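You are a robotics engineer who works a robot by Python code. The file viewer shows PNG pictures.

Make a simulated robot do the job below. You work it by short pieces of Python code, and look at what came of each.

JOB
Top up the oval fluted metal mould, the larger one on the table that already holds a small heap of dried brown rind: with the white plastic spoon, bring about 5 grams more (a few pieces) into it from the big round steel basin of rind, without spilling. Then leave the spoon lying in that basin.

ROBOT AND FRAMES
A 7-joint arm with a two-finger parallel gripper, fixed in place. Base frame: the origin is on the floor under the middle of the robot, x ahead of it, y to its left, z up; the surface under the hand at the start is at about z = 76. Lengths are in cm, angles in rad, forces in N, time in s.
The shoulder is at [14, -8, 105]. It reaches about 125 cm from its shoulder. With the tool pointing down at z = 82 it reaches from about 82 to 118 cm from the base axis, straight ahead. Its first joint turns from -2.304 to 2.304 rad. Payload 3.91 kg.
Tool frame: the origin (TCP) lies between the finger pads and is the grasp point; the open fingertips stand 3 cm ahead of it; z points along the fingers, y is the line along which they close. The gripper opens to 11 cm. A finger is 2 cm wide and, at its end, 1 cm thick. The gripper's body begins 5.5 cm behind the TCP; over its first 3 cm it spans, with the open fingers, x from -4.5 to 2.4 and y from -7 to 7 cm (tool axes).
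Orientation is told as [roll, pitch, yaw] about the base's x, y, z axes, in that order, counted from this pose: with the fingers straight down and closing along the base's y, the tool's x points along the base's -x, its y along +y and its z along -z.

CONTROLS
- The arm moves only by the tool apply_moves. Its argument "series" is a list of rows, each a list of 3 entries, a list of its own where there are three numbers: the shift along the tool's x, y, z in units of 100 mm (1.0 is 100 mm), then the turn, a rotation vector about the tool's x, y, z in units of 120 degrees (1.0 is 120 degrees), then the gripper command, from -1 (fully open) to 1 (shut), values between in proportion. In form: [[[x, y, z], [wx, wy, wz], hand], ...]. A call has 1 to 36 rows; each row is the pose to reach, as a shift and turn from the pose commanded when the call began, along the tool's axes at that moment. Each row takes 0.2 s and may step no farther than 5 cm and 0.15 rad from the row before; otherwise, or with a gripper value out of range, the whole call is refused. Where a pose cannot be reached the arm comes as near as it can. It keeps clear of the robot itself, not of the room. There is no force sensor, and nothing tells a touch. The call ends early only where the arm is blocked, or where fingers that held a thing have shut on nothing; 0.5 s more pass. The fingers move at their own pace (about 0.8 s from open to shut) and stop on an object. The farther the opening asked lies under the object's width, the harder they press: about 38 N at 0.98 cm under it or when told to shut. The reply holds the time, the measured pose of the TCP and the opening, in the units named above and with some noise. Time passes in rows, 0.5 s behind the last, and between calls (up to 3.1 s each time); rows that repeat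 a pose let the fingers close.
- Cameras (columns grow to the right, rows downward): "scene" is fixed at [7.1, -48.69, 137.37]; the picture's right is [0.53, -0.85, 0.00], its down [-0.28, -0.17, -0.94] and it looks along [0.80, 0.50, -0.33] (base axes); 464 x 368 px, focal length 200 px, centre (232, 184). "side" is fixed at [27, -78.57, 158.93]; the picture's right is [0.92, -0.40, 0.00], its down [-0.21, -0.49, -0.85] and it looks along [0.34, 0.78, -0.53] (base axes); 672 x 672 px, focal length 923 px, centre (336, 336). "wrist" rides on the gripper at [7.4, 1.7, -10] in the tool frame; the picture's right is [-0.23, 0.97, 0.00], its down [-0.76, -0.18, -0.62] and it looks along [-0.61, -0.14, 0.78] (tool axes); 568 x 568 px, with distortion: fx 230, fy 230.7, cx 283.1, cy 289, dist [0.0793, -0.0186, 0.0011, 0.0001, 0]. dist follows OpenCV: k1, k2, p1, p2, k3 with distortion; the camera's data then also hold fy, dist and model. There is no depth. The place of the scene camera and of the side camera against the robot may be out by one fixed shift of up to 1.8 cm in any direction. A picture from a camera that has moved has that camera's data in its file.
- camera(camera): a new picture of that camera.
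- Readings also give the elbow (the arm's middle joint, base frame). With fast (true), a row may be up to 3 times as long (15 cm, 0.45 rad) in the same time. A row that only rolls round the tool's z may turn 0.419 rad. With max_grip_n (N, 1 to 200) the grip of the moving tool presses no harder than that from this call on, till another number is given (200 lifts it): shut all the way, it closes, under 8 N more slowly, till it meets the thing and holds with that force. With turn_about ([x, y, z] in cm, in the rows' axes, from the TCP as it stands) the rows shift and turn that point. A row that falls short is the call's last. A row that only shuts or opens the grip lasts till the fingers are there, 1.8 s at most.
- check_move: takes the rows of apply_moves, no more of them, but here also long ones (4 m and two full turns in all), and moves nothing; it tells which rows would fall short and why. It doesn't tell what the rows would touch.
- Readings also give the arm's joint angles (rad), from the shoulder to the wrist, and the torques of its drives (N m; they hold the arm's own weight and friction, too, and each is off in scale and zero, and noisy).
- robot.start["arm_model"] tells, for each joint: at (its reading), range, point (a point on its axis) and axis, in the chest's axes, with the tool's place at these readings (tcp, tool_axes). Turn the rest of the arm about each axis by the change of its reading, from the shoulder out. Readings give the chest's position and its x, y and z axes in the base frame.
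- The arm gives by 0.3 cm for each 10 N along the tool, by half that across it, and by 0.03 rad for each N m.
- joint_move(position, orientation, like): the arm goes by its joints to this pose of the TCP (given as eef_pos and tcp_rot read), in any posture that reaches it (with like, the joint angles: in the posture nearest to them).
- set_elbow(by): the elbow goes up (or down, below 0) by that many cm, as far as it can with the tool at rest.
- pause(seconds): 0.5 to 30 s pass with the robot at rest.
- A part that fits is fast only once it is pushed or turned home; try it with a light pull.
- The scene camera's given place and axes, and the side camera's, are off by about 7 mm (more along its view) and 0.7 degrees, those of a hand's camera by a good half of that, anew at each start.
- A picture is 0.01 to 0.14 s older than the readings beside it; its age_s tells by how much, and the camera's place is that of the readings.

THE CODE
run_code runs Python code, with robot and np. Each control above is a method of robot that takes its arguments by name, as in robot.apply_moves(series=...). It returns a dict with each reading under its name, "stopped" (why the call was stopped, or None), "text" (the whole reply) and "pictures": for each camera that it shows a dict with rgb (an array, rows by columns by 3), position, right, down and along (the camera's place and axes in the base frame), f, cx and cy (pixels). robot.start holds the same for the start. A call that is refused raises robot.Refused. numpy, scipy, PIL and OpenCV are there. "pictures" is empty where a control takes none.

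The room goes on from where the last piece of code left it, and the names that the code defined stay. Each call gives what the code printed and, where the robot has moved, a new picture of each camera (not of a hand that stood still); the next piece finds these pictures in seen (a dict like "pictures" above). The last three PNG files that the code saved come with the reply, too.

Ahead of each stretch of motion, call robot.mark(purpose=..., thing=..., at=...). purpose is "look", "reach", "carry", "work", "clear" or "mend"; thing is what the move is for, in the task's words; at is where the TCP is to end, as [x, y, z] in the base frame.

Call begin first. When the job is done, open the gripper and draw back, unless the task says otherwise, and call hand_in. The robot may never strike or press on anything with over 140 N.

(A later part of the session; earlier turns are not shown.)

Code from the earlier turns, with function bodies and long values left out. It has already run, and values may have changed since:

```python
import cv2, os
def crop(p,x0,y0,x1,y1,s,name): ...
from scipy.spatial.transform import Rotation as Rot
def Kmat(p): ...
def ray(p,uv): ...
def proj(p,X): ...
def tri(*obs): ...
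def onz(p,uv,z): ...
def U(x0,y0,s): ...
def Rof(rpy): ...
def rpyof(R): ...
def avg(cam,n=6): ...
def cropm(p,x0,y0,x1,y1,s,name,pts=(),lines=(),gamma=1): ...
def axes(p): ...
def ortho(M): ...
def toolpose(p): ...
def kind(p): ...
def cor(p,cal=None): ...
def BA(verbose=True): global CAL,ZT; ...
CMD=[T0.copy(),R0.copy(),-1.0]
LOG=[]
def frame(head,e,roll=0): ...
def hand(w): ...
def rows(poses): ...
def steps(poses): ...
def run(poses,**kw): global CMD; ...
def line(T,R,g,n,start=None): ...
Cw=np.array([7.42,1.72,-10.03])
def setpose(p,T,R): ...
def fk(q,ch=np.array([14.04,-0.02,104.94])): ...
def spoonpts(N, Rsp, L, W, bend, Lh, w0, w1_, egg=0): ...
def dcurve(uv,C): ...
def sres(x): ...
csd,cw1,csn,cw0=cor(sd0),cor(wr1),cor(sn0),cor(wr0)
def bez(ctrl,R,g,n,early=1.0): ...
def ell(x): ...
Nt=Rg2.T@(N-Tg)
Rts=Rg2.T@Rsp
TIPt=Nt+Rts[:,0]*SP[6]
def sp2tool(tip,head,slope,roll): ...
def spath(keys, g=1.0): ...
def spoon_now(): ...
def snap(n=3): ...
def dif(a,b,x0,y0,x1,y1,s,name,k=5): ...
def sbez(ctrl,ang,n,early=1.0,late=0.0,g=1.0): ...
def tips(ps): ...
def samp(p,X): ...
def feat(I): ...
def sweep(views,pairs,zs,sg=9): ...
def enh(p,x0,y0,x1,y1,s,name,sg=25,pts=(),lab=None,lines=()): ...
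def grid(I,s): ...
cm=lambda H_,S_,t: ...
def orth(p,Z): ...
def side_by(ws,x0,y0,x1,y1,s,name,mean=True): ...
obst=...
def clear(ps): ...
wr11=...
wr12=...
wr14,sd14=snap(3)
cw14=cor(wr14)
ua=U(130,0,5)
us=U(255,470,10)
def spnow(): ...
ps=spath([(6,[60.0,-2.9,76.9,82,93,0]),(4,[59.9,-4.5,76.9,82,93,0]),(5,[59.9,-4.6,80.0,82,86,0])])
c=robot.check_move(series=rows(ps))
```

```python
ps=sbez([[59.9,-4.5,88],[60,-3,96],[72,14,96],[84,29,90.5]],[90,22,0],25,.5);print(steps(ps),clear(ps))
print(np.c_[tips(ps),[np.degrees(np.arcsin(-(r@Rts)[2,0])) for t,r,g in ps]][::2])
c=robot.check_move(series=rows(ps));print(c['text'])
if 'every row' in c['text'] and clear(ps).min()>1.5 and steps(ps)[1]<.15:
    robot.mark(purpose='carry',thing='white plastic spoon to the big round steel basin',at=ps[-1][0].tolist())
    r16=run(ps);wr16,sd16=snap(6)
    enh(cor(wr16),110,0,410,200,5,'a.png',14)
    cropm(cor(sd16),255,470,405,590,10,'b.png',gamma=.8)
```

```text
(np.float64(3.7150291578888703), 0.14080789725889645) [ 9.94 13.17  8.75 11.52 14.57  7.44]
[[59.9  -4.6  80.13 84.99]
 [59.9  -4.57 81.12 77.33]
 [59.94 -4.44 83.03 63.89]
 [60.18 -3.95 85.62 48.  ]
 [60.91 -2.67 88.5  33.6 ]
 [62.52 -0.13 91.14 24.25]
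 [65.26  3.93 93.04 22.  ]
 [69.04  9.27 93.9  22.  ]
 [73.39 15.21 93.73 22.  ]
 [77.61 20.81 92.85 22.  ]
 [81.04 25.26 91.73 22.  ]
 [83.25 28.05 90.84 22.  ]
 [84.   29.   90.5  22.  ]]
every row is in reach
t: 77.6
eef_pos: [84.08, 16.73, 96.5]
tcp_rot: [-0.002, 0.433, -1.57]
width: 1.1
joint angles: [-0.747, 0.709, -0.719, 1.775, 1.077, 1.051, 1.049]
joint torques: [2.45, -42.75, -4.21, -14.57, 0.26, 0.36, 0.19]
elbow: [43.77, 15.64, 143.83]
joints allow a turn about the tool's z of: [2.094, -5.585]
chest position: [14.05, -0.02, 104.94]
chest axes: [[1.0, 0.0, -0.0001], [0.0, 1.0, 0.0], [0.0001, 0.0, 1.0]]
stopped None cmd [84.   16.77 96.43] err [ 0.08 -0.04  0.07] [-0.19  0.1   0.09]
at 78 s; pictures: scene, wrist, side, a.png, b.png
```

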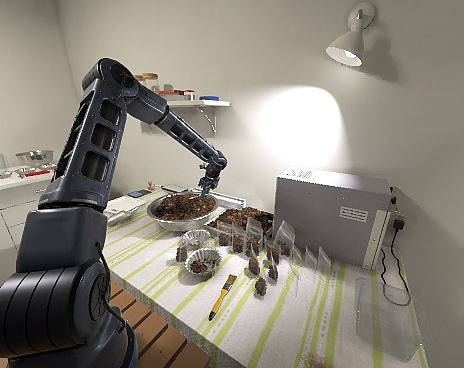

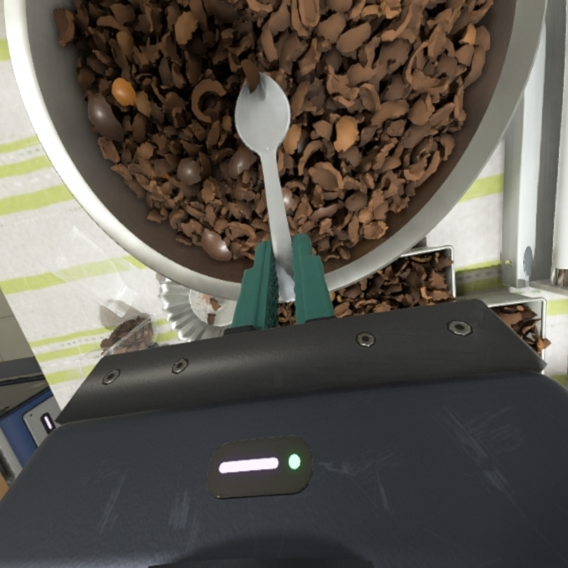

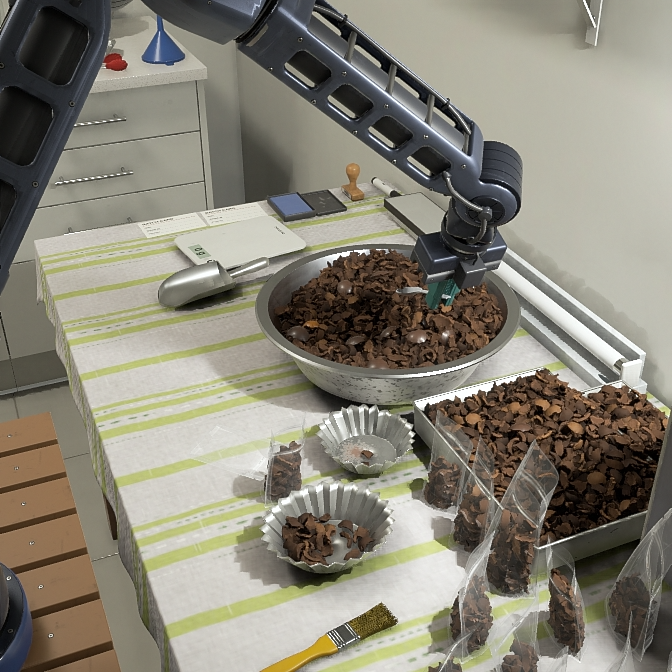

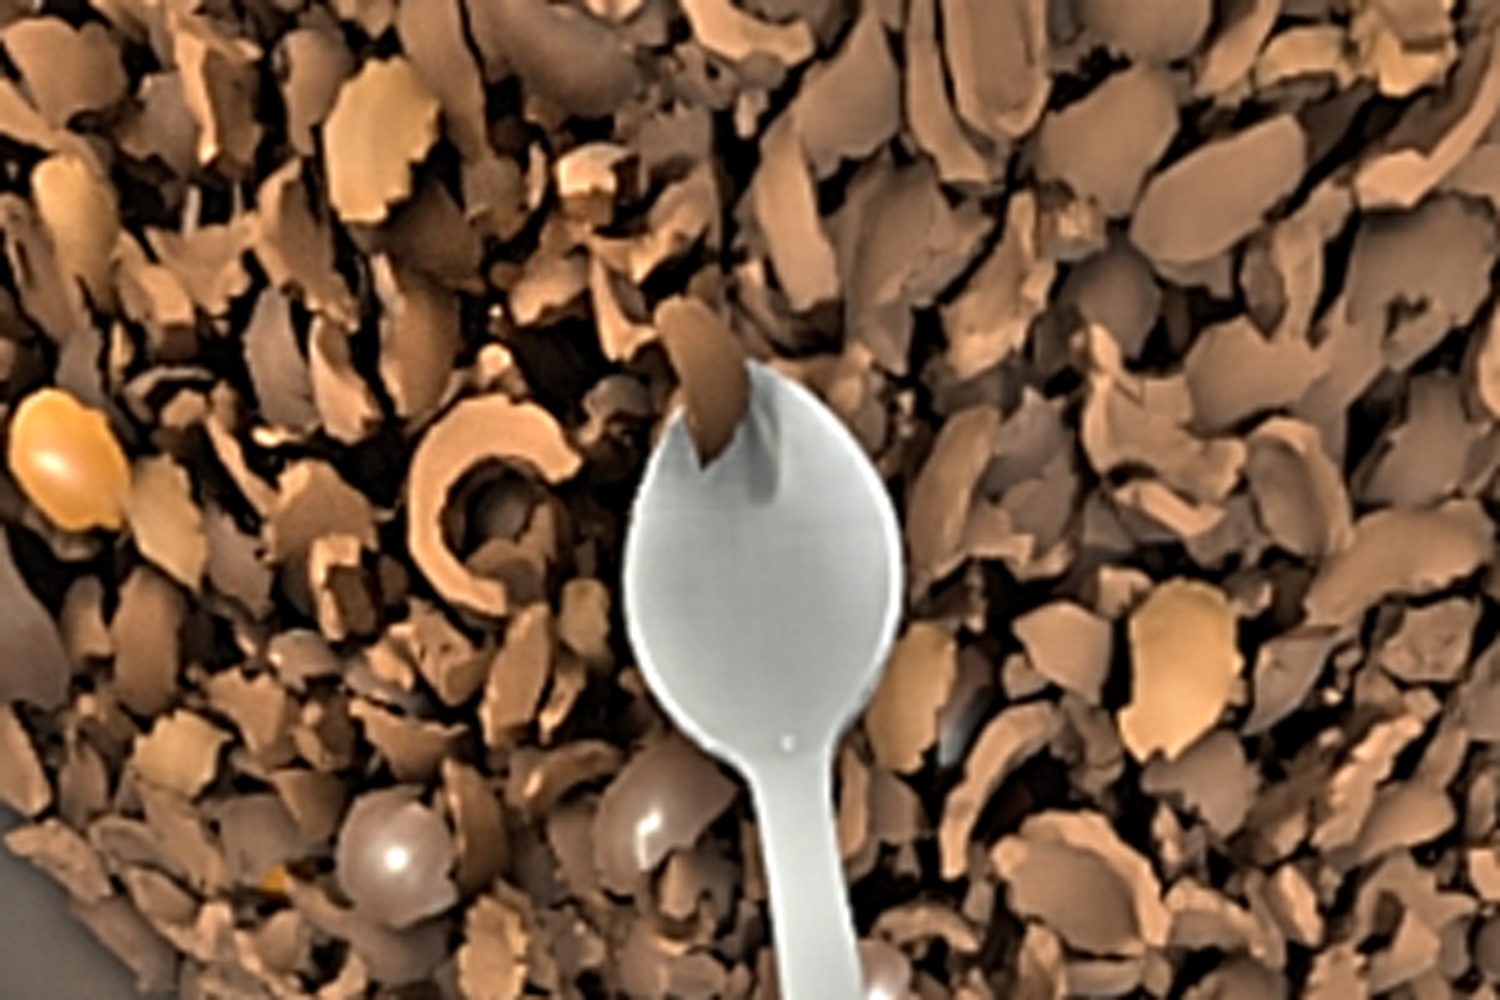

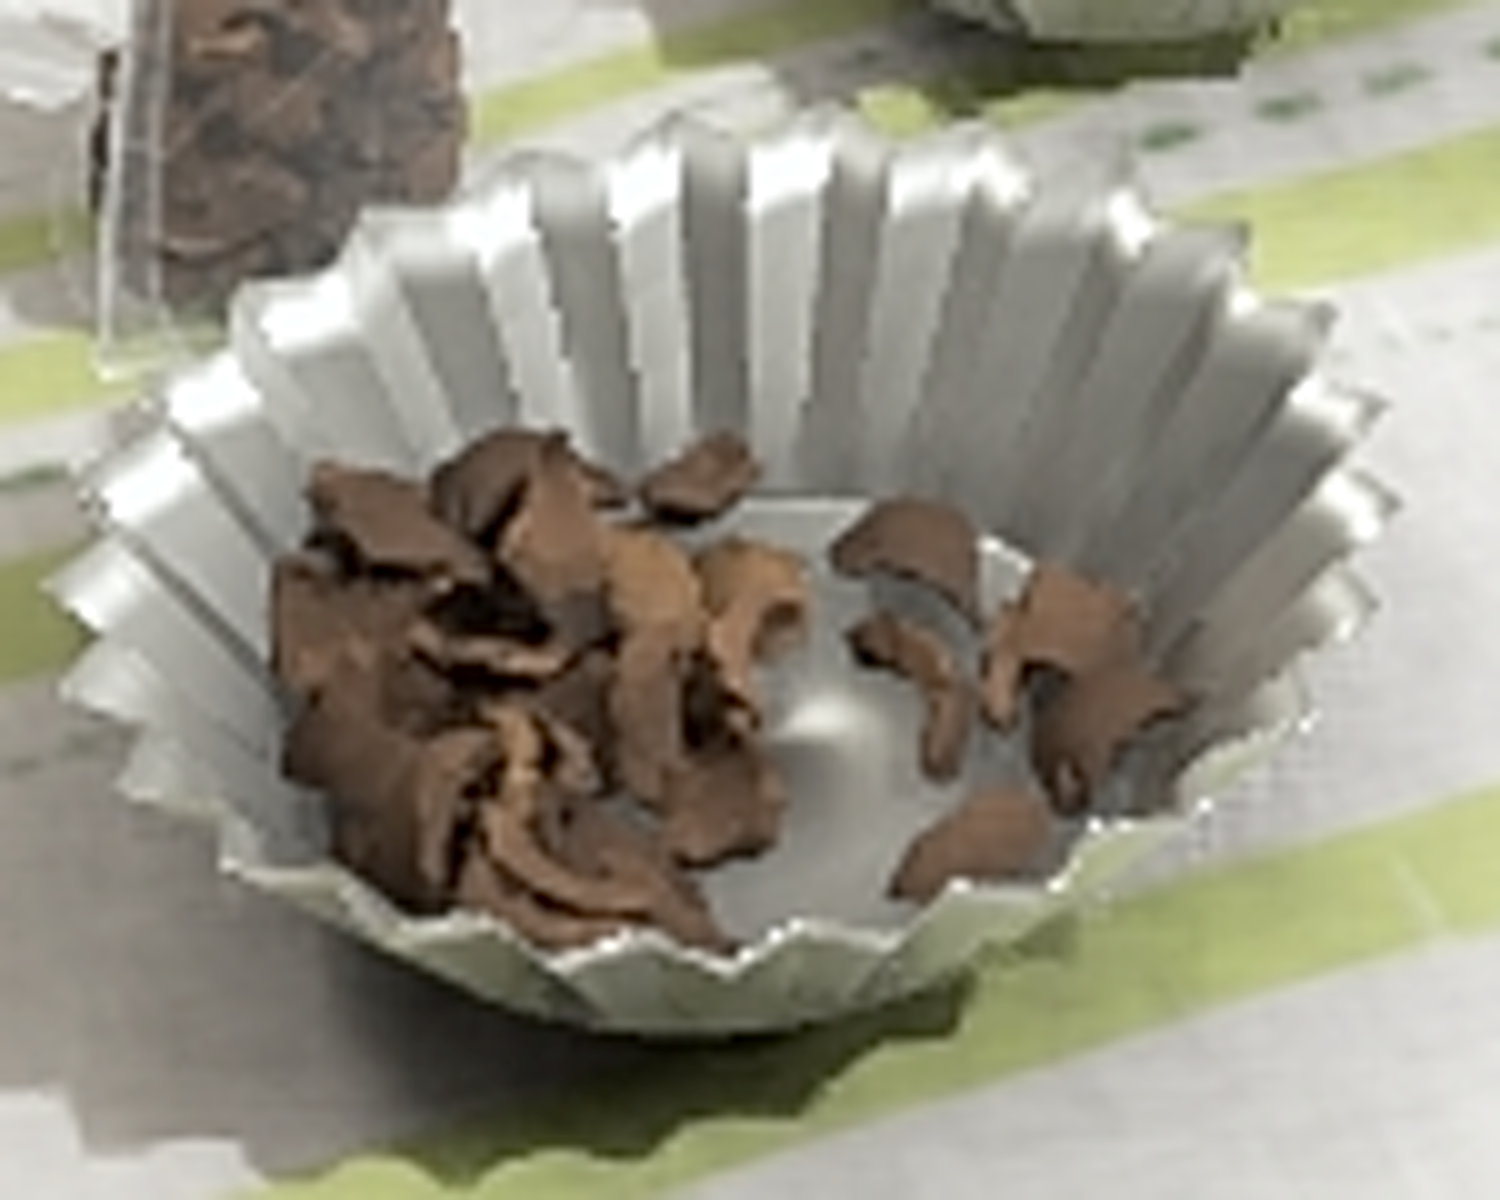

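```python
cw12=cor(wr12);cw11=cor(wr11);u11=U(130,20,5)
def meas(p,uvs,z):
    q=np.array([onz(p,uv,z) for uv in uvs]);rr=cv2.minAreaRect(q[:,:2].astype(np.float32));return q.mean(0),np.round(rr[1],2),round(cv2.contourArea(q[:,:2].astype(np.float32)),2)
def face(p,uvs,X):
    o=p['position'];n=(X-o)/np.linalg.norm(X-o);a=np.cross(n,[0,0,1.]);a/=np.linalg.norm(a);b=np.cross(n,a);q=[]
    for uv in uvs:
        o,r=ray(p,uv);Y=o+r*((X-o)@n)/(r@n);q.append([(Y-X)@a,(Y-X)@b])
    q=np.array(q,np.float32);return np.round(cv2.minAreaRect(q)[1],2),round(cv2.contourArea(q),2)
W={'tan':[(628,55),(655,58),(690,130),(703,210),(685,270),(655,322),(622,310),(640,260),(643,180),(628,100)],
'A':[(715,165),(740,120),(790,88),(830,100),(857,130),(845,152),(780,160)],
'B':[(708,175),(825,170),(820,225),(770,285),(700,295)],
'old1':[(135,185),(190,180),(270,240),(325,330),(320,375),(270,385),(190,310),(135,240)],
'old2':[(735,295),(780,295),(830,335),(875,375),(800,420),(750,425),(730,370)]}
for k,v in W.items():
    uv=[ua(*p) for p in v];m=meas(cw12,uv,76.9);print(k,m[0],face(cw12,uv,m[0]))
Sd={'left':[(890,895),(915,840),(980,792),(1035,792),(1055,840),(1000,875),(930,905)],'dark':[(640,495),(680,455),(735,428),(762,470),(720,515),(655,525)],
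'tan':[(848,640),(880,612),(920,622),(965,680),(968,730),(945,780),(920,770),(920,685),(870,668)],'AB':[(1040,563),(1130,598),(1145,650),(1090,675),(1025,665),(1010,730),(980,700),(995,620)],
'lone':[(830,555),(880,503),(940,497),(975,525),(978,625),(915,580),(850,580)],'old2':[(1030,750),(1060,690),(1140,660),(1195,710),(1130,740),(1075,812),(1045,795)]}
for k,v in Sd.items():
    uv=[us(*p) for p in v];m=meas(csd,uv,76.8);print('side',k,m[0],face(csd,uv,m[0]))
T11,R11,_=LOG[10][0];Xb=T11+R11@(Nt+Rts[:,0]*3.5+Rts[:,2]*.5)
for k,v in {'left':[(450,420),(475,370),(530,353),(590,362),(634,415),(610,438),(480,448)],'stuck':[(560,207),(595,197),(640,245),(645,295),(610,362),(582,340),(582,265)],'fr':[(693,248),(725,250),(762,282),(768,322),(700,290)],'tan':[(745,328),(785,325),(825,380),(828,420),(780,505),(722,470)],'dark':[(665,430),(690,380),(730,367),(760,420),(755,520),(715,550),(668,510)]}.items():
    print('on spoon',k,face(cw11,[u11(*p) for p in v],Xb))
print(Xb)
cw16=cor(wr16)
for n,p in dict(a=(800,220),b=(890,260),c=(850,100),d=(990,70),e=(1000,300),f=(950,480),g=(1110,140),h=(1220,190)).items(): print(n,onz(cw16,U(110,0,5)(*p),87.4))
```

```text
tan [61.16 -2.84 76.9 ] (array([1.04, 2.28]), 1.47)
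A [63.07 -2.8  76.9 ] (array([1.86, 0.58]), 0.72)
B [62.48 -3.55 76.9 ] (array([1.74, 1.07]), 1.45)
old1 [55.31 -2.18 76.9 ] (array([1.32, 2.49]), 2.53)
old2 [62.48 -4.86 76.9 ] (array([2.13, 1.32]), 1.81)
side left [60.42 -5.93 76.8 ] (array([0.95, 2.13]), 1.54)
side dark [59.81  1.24 76.8 ] (array([0.89, 1.51]), 1.06)
side tan [60.87 -3.17 76.8 ] (array([2.15, 1.02]), 1.31)
side AB [62.68 -3.26 76.8 ] (array([1.56, 2.23]), 2.07)
side lone [61.76 -0.99 76.8 ] (array([2.03, 1.33]), 1.69)
side old2 [62.57 -4.83 76.8 ] (array([1.24, 2.07]), 1.79)
on spoon left (array([2.26, 0.82]), 1.39)
on spoon stuck (array([0.84, 1.35]), 0.78)
on spoon fr (array([1.02, 0.41]), 0.3)
on spoon tan (array([1.2 , 1.64]), 1.52)
on spoon dark (array([1.19, 1.78]), 1.63)
[60.04 -2.71 85.06]
a [85.13 32.1  87.4 ]
b [86.3  31.33 87.4 ]
c [86.09 33.17 87.4 ]
d [88.04 32.95 87.4 ]
e [87.76 30.48 87.4 ]
f [86.69 28.6  87.4 ]
g [89.52 31.78 87.4 ]
h [90.9  30.85 87.4 ]
at 78 s; pictures: none, as the robot has not moved
```

```python
ps=spath([(5,[85.3,28.6,87.8,90,38,0]),(5,[85.4,30.8,85.1,90,38,0]),(5,[85.5,33.4,85.0,90,28,0]),(6,[85.5,34.4,88.3,90,12,0]),(7,[84.0,33.0,92.0,89,-4,0]),(8,[76.0,26.0,92.3,85,-7,0])]);print(steps(ps),clear(ps))
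print(min((t+r@np.array([-1,0,2.8]))[2] for t,r,g in ps))
c=robot.check_move(series=rows(ps));print(c['text'])
if 'every row' in c['text'] and clear(ps).min()>1.5:
    robot.mark(purpose='work',thing='scoop rind from the big round steel basin',at=ps[-1][0].tolist())
    r17=run(ps);wr17,sd17=snap(4);cw17=cor(wr17)
    cropm(cw17,190,30,340,190,8,'a.png',gamma=.7)
    u,v=proj(csd,spnow()[:3]).astype(int)
    cropm(cor(sd17),u-50,v-40,u+60,v+50,10,'b.png',gamma=.7)
```

```text
(np.float64(1.9909404509563), 0.08265879337445131) [ 6.14  4.24  7.33  6.86  8.22 17.16]
88.7826751257353
every row is in reach
t: 88.5
eef_pos: [74.8, 12.57, 91.6]
tcp_rot: [0.003, 0.938, -1.656]
width: 1.1
joint angles: [-0.464, 0.66, -0.482, 2.101, 1.543, 1.199, 0.515]
joint torques: [1.55, -39.85, -0.56, -11.34, 0.24, 0.97, 0.18]
elbow: [47.13, 6.6, 145.06]
joints allow a turn about the tool's z of: [2.443, -3.491]
chest position: [14.04, -0.02, 104.94]
chest axes: [[1.0, 0.0, -0.0001], [0.0, 1.0, 0.0], [0.0001, 0.0, 1.0]]
stopped None cmd [74.82 12.48 91.56] err [-0.02  0.09  0.04] [-0.26 -0.08 -0.02]
at 89 s; pictures: scene, wrist, side, a.png, b.png
```

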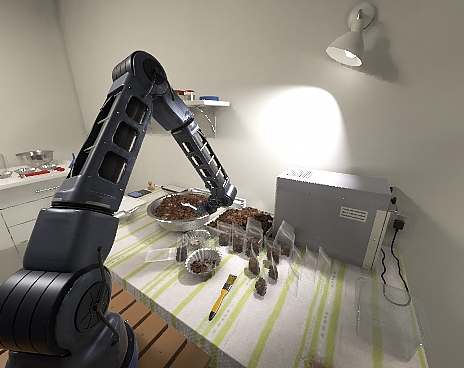

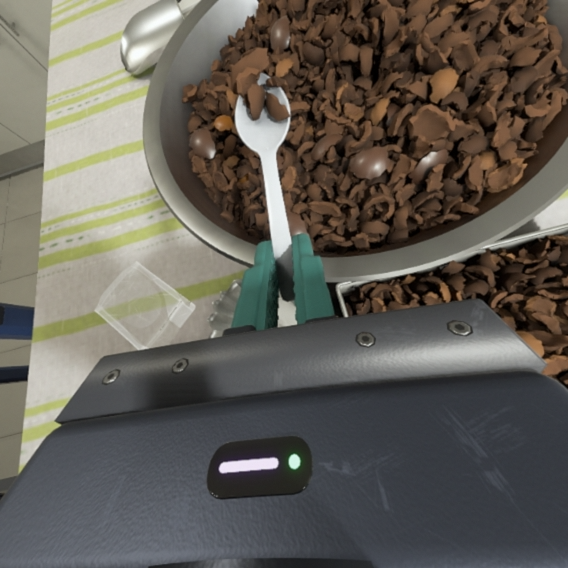

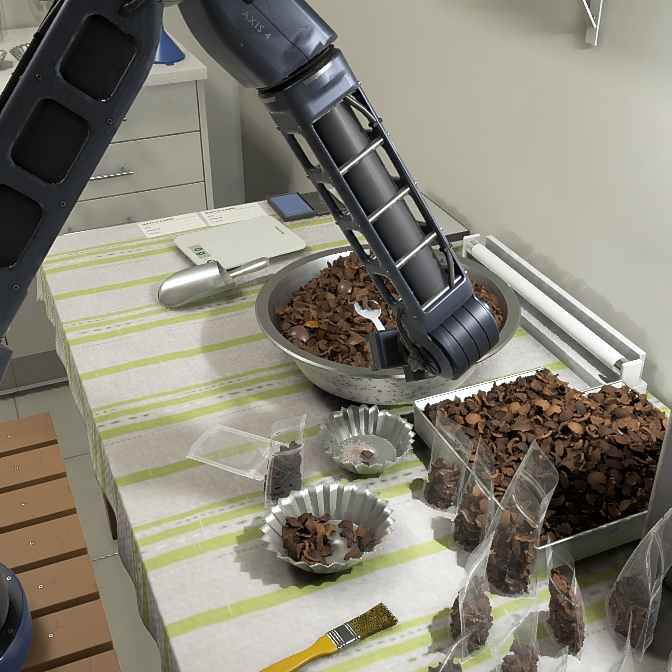

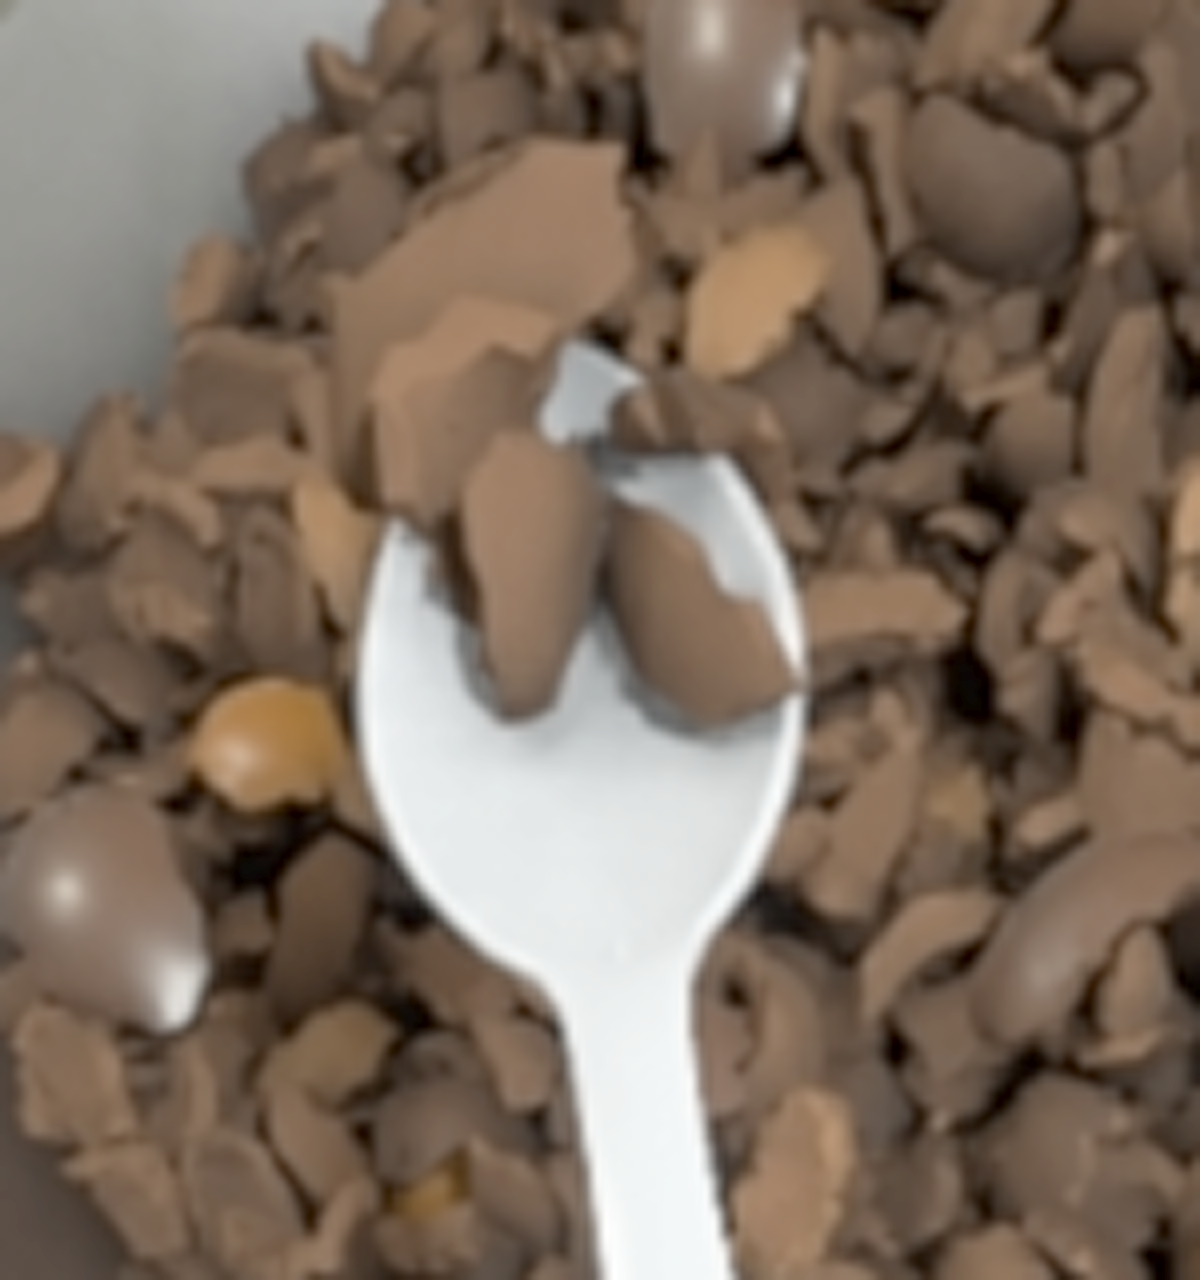

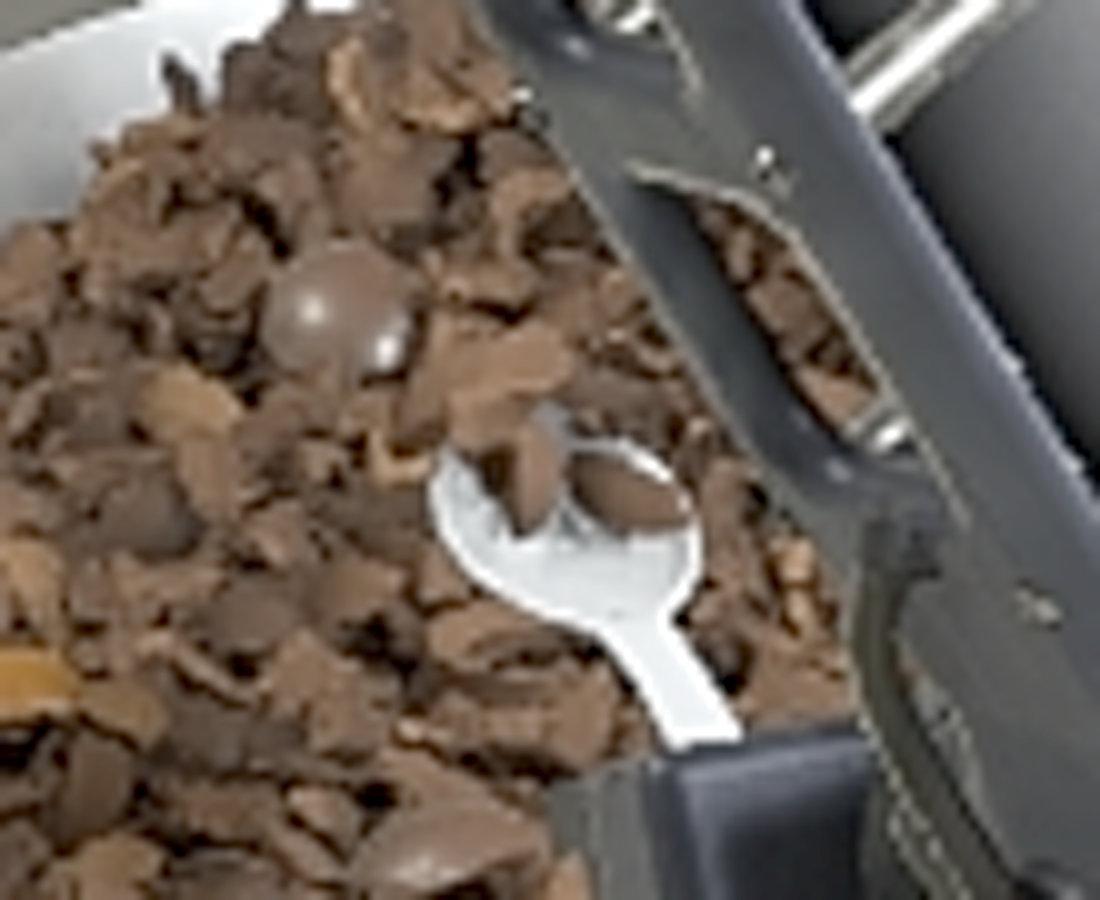

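```python
ps=spath([(9,[76.5,27.0,88.8,87,30,-8])]);print(steps(ps),clear(ps))
robot.mark(purpose='work',thing='shed surplus rind back into the basin',at=ps[-1][0].tolist())
r18=run(ps);wr18,sd18=snap(2)
side_by([wr17,wr18],210,35,305,160,8,'a.png',False)
u,v=proj(csd,spnow()[:3]).astype(int)
cropm(cor(sd18),u-50,v-50,u+60,v+40,10,'b.png',gamma=.7)
```

```text
(np.float64(1.0006921665432054), 0.11005661584026494) [ 6.44  4.6   7.61  7.48  8.96 17.18]
t: 90.9
eef_pos: [75.91, 15.93, 96.38]
tcp_rot: [0.125, 0.289, -1.518]
width: 1.1
joint angles: [-0.885, 0.562, -0.744, 2.014, 0.997, 0.768, 1.023]
joint torques: [1.58, -35.58, -3.11, -14.17, 0.14, 0.29, 0.19]
elbow: [36.47, 14.44, 149.04]
joints allow a turn about the tool's z of: [2.094, -5.76]
chest position: [14.05, -0.02, 104.94]
chest axes: [[1.0, 0.0, -0.0001], [0.0, 1.0, 0.0], [0.0001, 0.0, 1.0]]
stopped None cmd [75.78 15.73 96.37] err [0.13 0.2  0.01] [-0.08  0.06 -0.05]
at 91 s; pictures: scene, wrist, side, a.png, b.png
```

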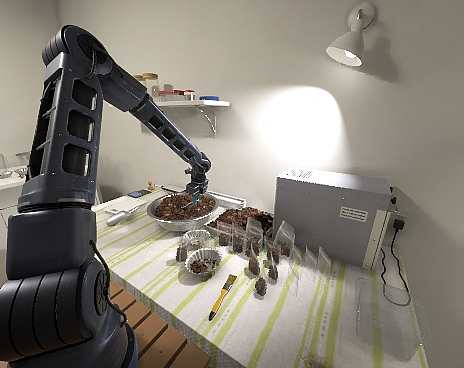

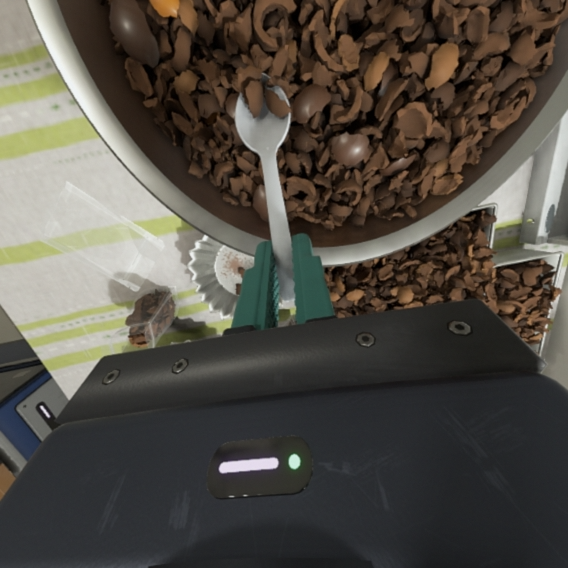

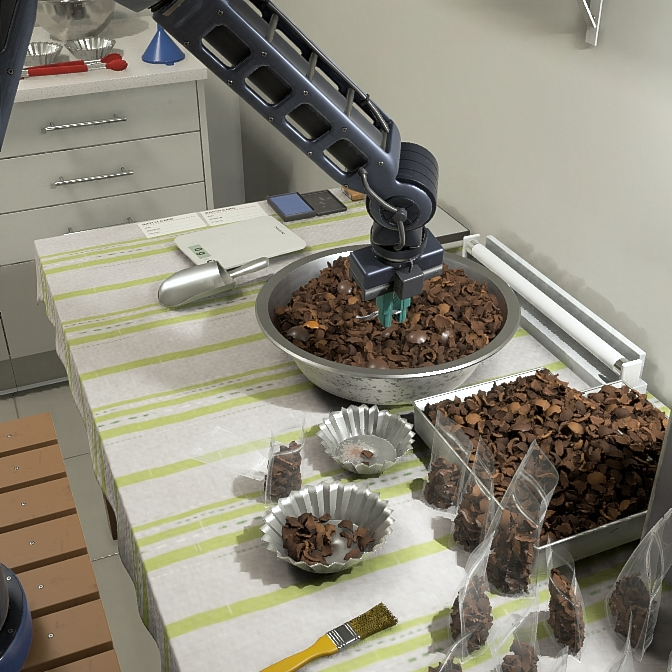

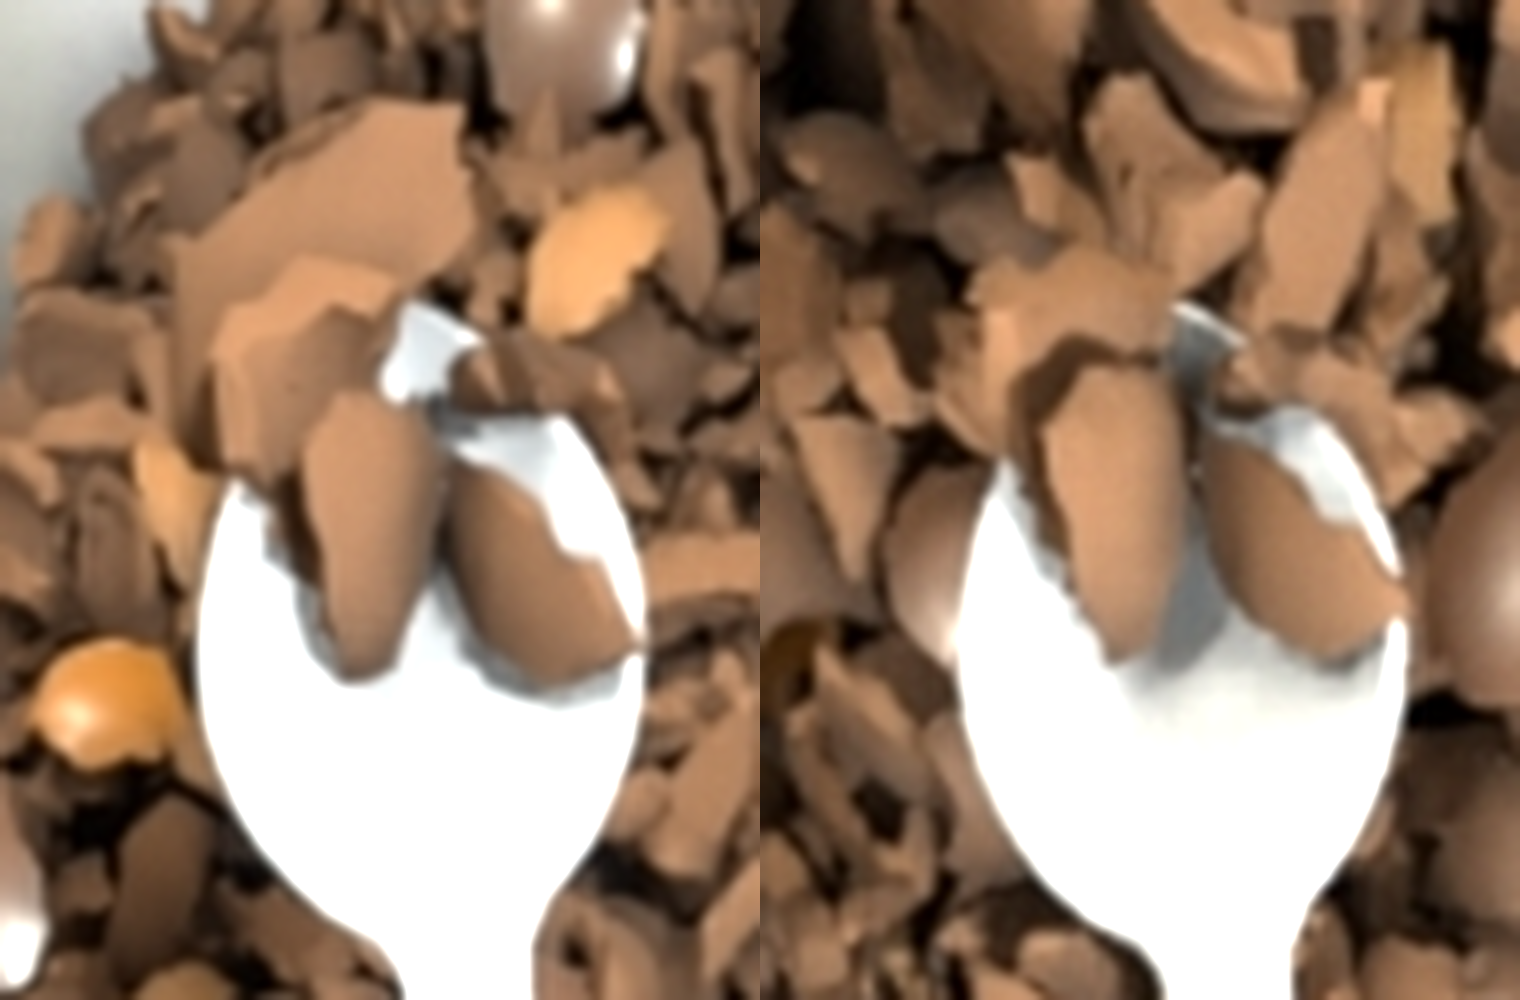

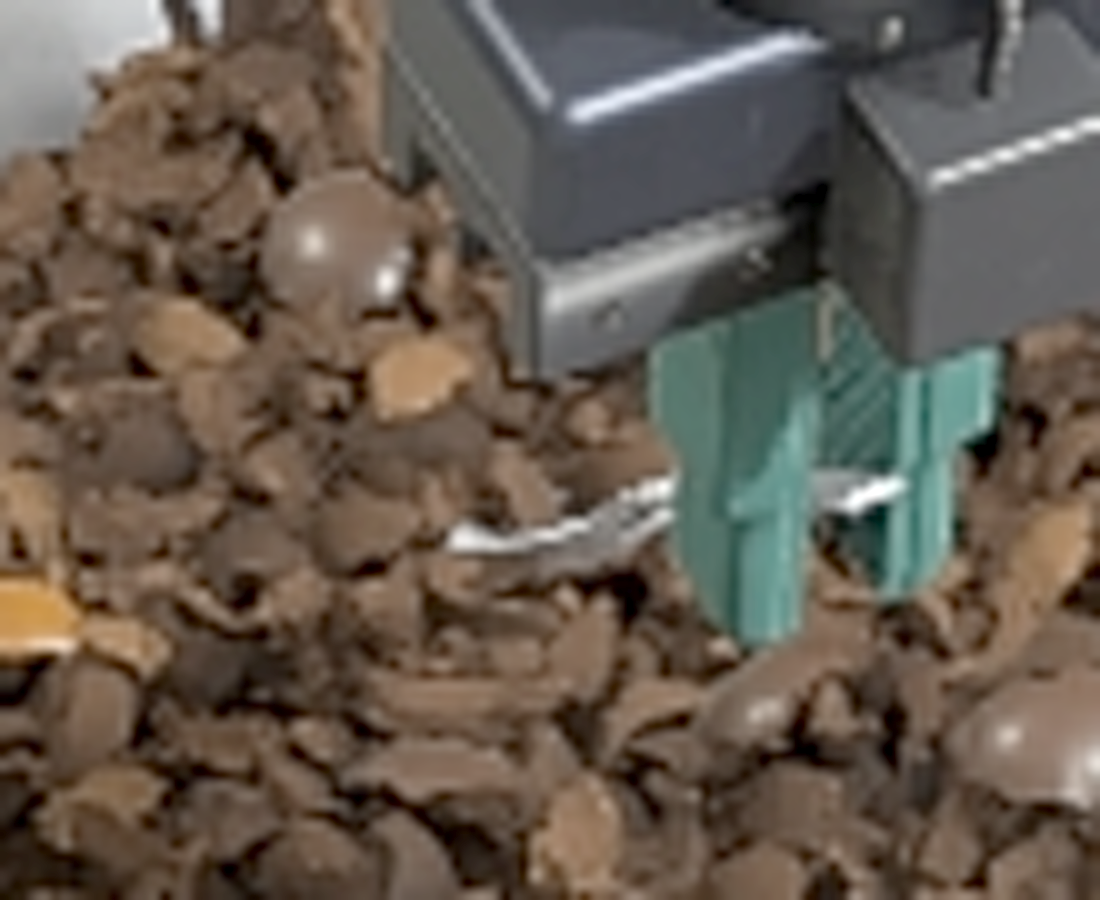

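```python
ps=spath([(9,[75.5,25.5,91.8,85,-2,0])]);print(steps(ps),clear(ps))
robot.mark(purpose='carry',thing='spoonful of rind to the larger oval fluted mould',at=ps[-1][0].tolist())
r19=run(ps);wr19,sd19=snap(3)
side_by([wr17,wr18,wr19],215,35,305,160,6,'a.png',False)
u,v=proj(csd,spnow()[:3]).astype(int)
cropm(cor(sd19),u-50,v-50,u+60,v+40,10,'b.png',gamma=.7)
```

```text
(np.float64(0.9732627851943999), 0.0960663773787714) [ 6.99  5.48  7.91  8.76 10.57 16.62]
t: 93.1
eef_pos: [74.42, 11.97, 92.33]
tcp_rot: [0.0, 0.855, -1.655]
width: 1.1
joint angles: [-0.492, 0.625, -0.501, 2.108, 1.48, 1.127, 0.567]
joint torques: [2.13, -38.54, -0.76, -12.19, 0.2, 0.88, 0.15]
elbow: [45.56, 6.34, 146.6]
joints allow a turn about the tool's z of: [2.443, -3.491]
chest position: [14.05, -0.02, 104.94]
chest axes: [[1.0, 0.0, -0.0001], [0.0, 1.0, 0.0], [0.0001, 0.0, 1.0]]
stopped None cmd [74.32 11.96 92.25] err [0.1  0.01 0.08] [-0.01  0.    0.18]
at 93 s; pictures: scene, wrist, side, a.png, b.png
```

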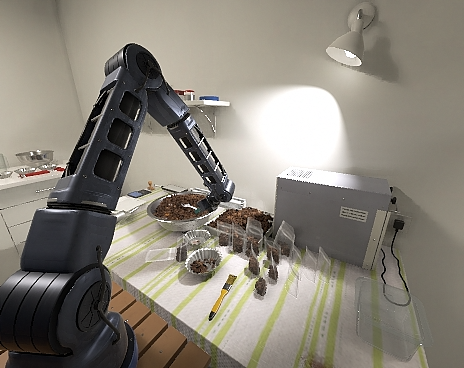

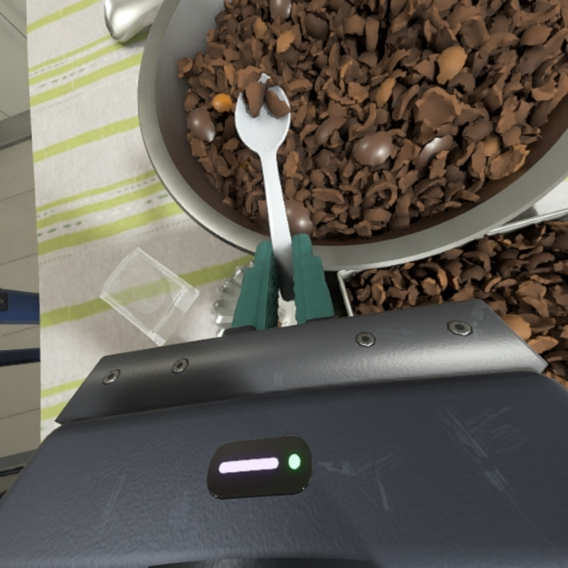

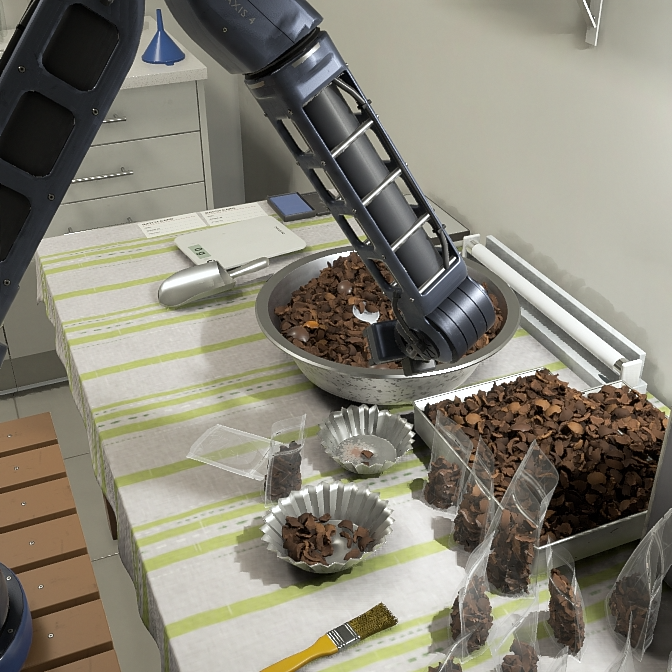

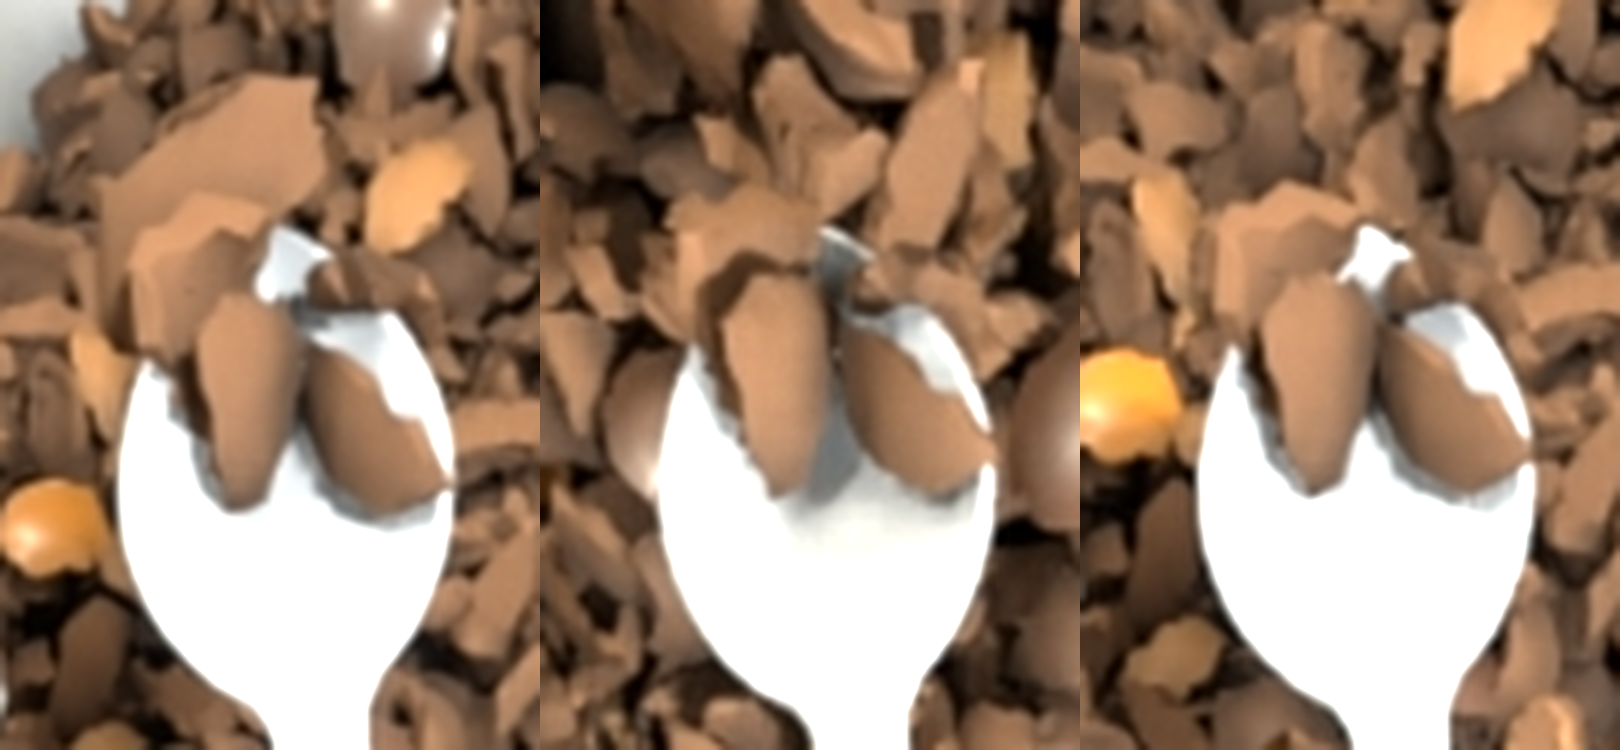

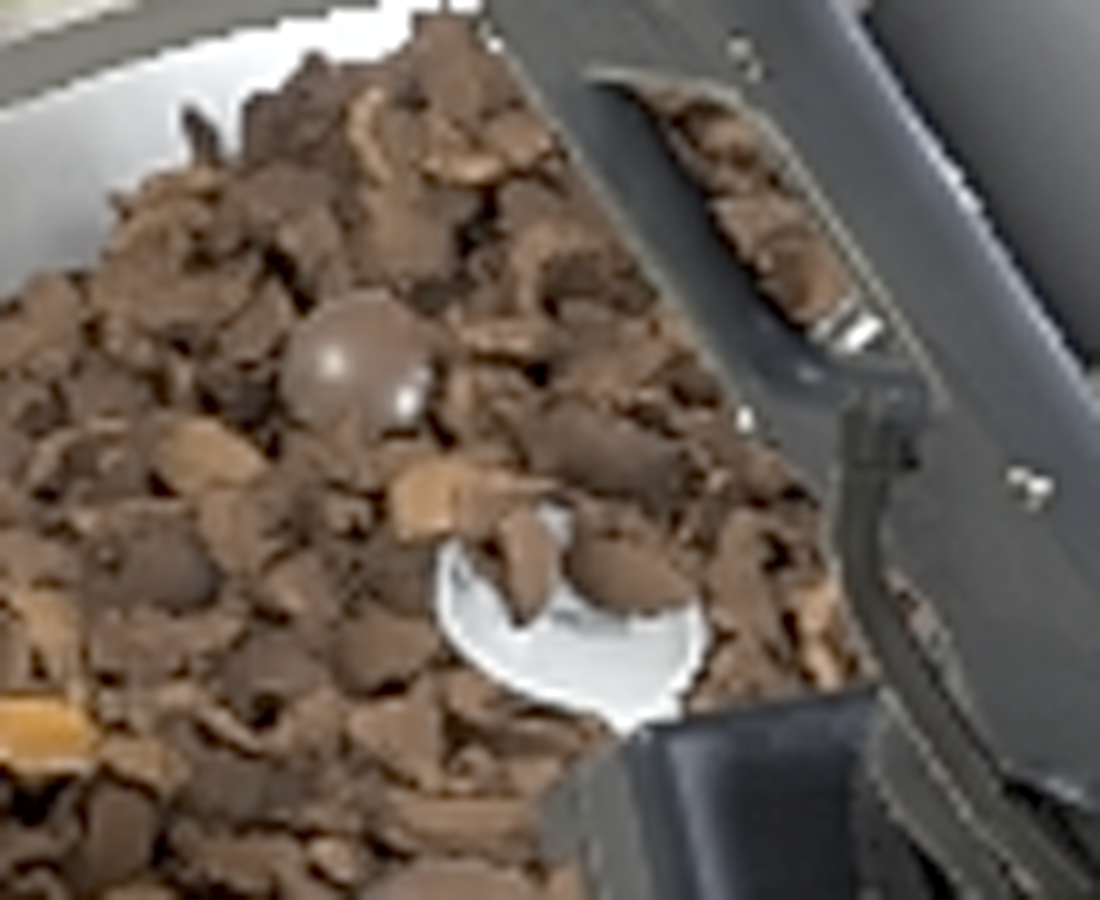

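```python
ps=sbez([[67,12,93],[60.4,-0.8,92],[60.4,-1.2,83.8]],[73,-2,0],24,.75);print(steps(ps),clear(ps))
c=robot.check_move(series=rows(ps));print(c['text'])
if 'every row' in c['text'] and clear(ps).min()>1.5:
    robot.mark(purpose='carry',thing='spoonful of rind to the larger oval fluted mould',at=ps[-1][0].tolist())
    r20=run(ps);wr20,sd20=snap(6)
    cropm(cor(wr20),170,20,390,260,6,'a.png',gamma=.8)
    cropm(cor(wr20),220,50,310,140,13,'b.png',gamma=.65)
```

```text
(np.float64(2.590195760891511), 0.0181843946422562) [4.35 5.48 5.73 4.82 5.84 3.31]
every row is in reach
t: 98.4
eef_pos: [56.51, -14.11, 84.41]
tcp_rot: [0.003, 0.855, -1.862]
width: 1.1
joint angles: [-0.091, 0.73, -0.654, 2.447, 1.44, 1.279, 0.023]
joint torques: [2.15, -34.16, -1.65, -5.73, -0.09, 1.13, 0.17]
elbow: [52.62, -7.25, 143.2]
joints allow a turn about the tool's z of: [2.967, -2.967]
chest position: [14.05, -0.03, 104.94]
chest axes: [[1.0, 0.0, -0.0001], [0.0, 1.0, 0.0001], [0.0001, -0.0001, 1.0]]
stopped None cmd [ 56.43 -14.19  84.25] err [0.08 0.08 0.16] [-0.04 -0.1   0.19]
at 98 s; pictures: scene, wrist, side, a.png, b.png
```

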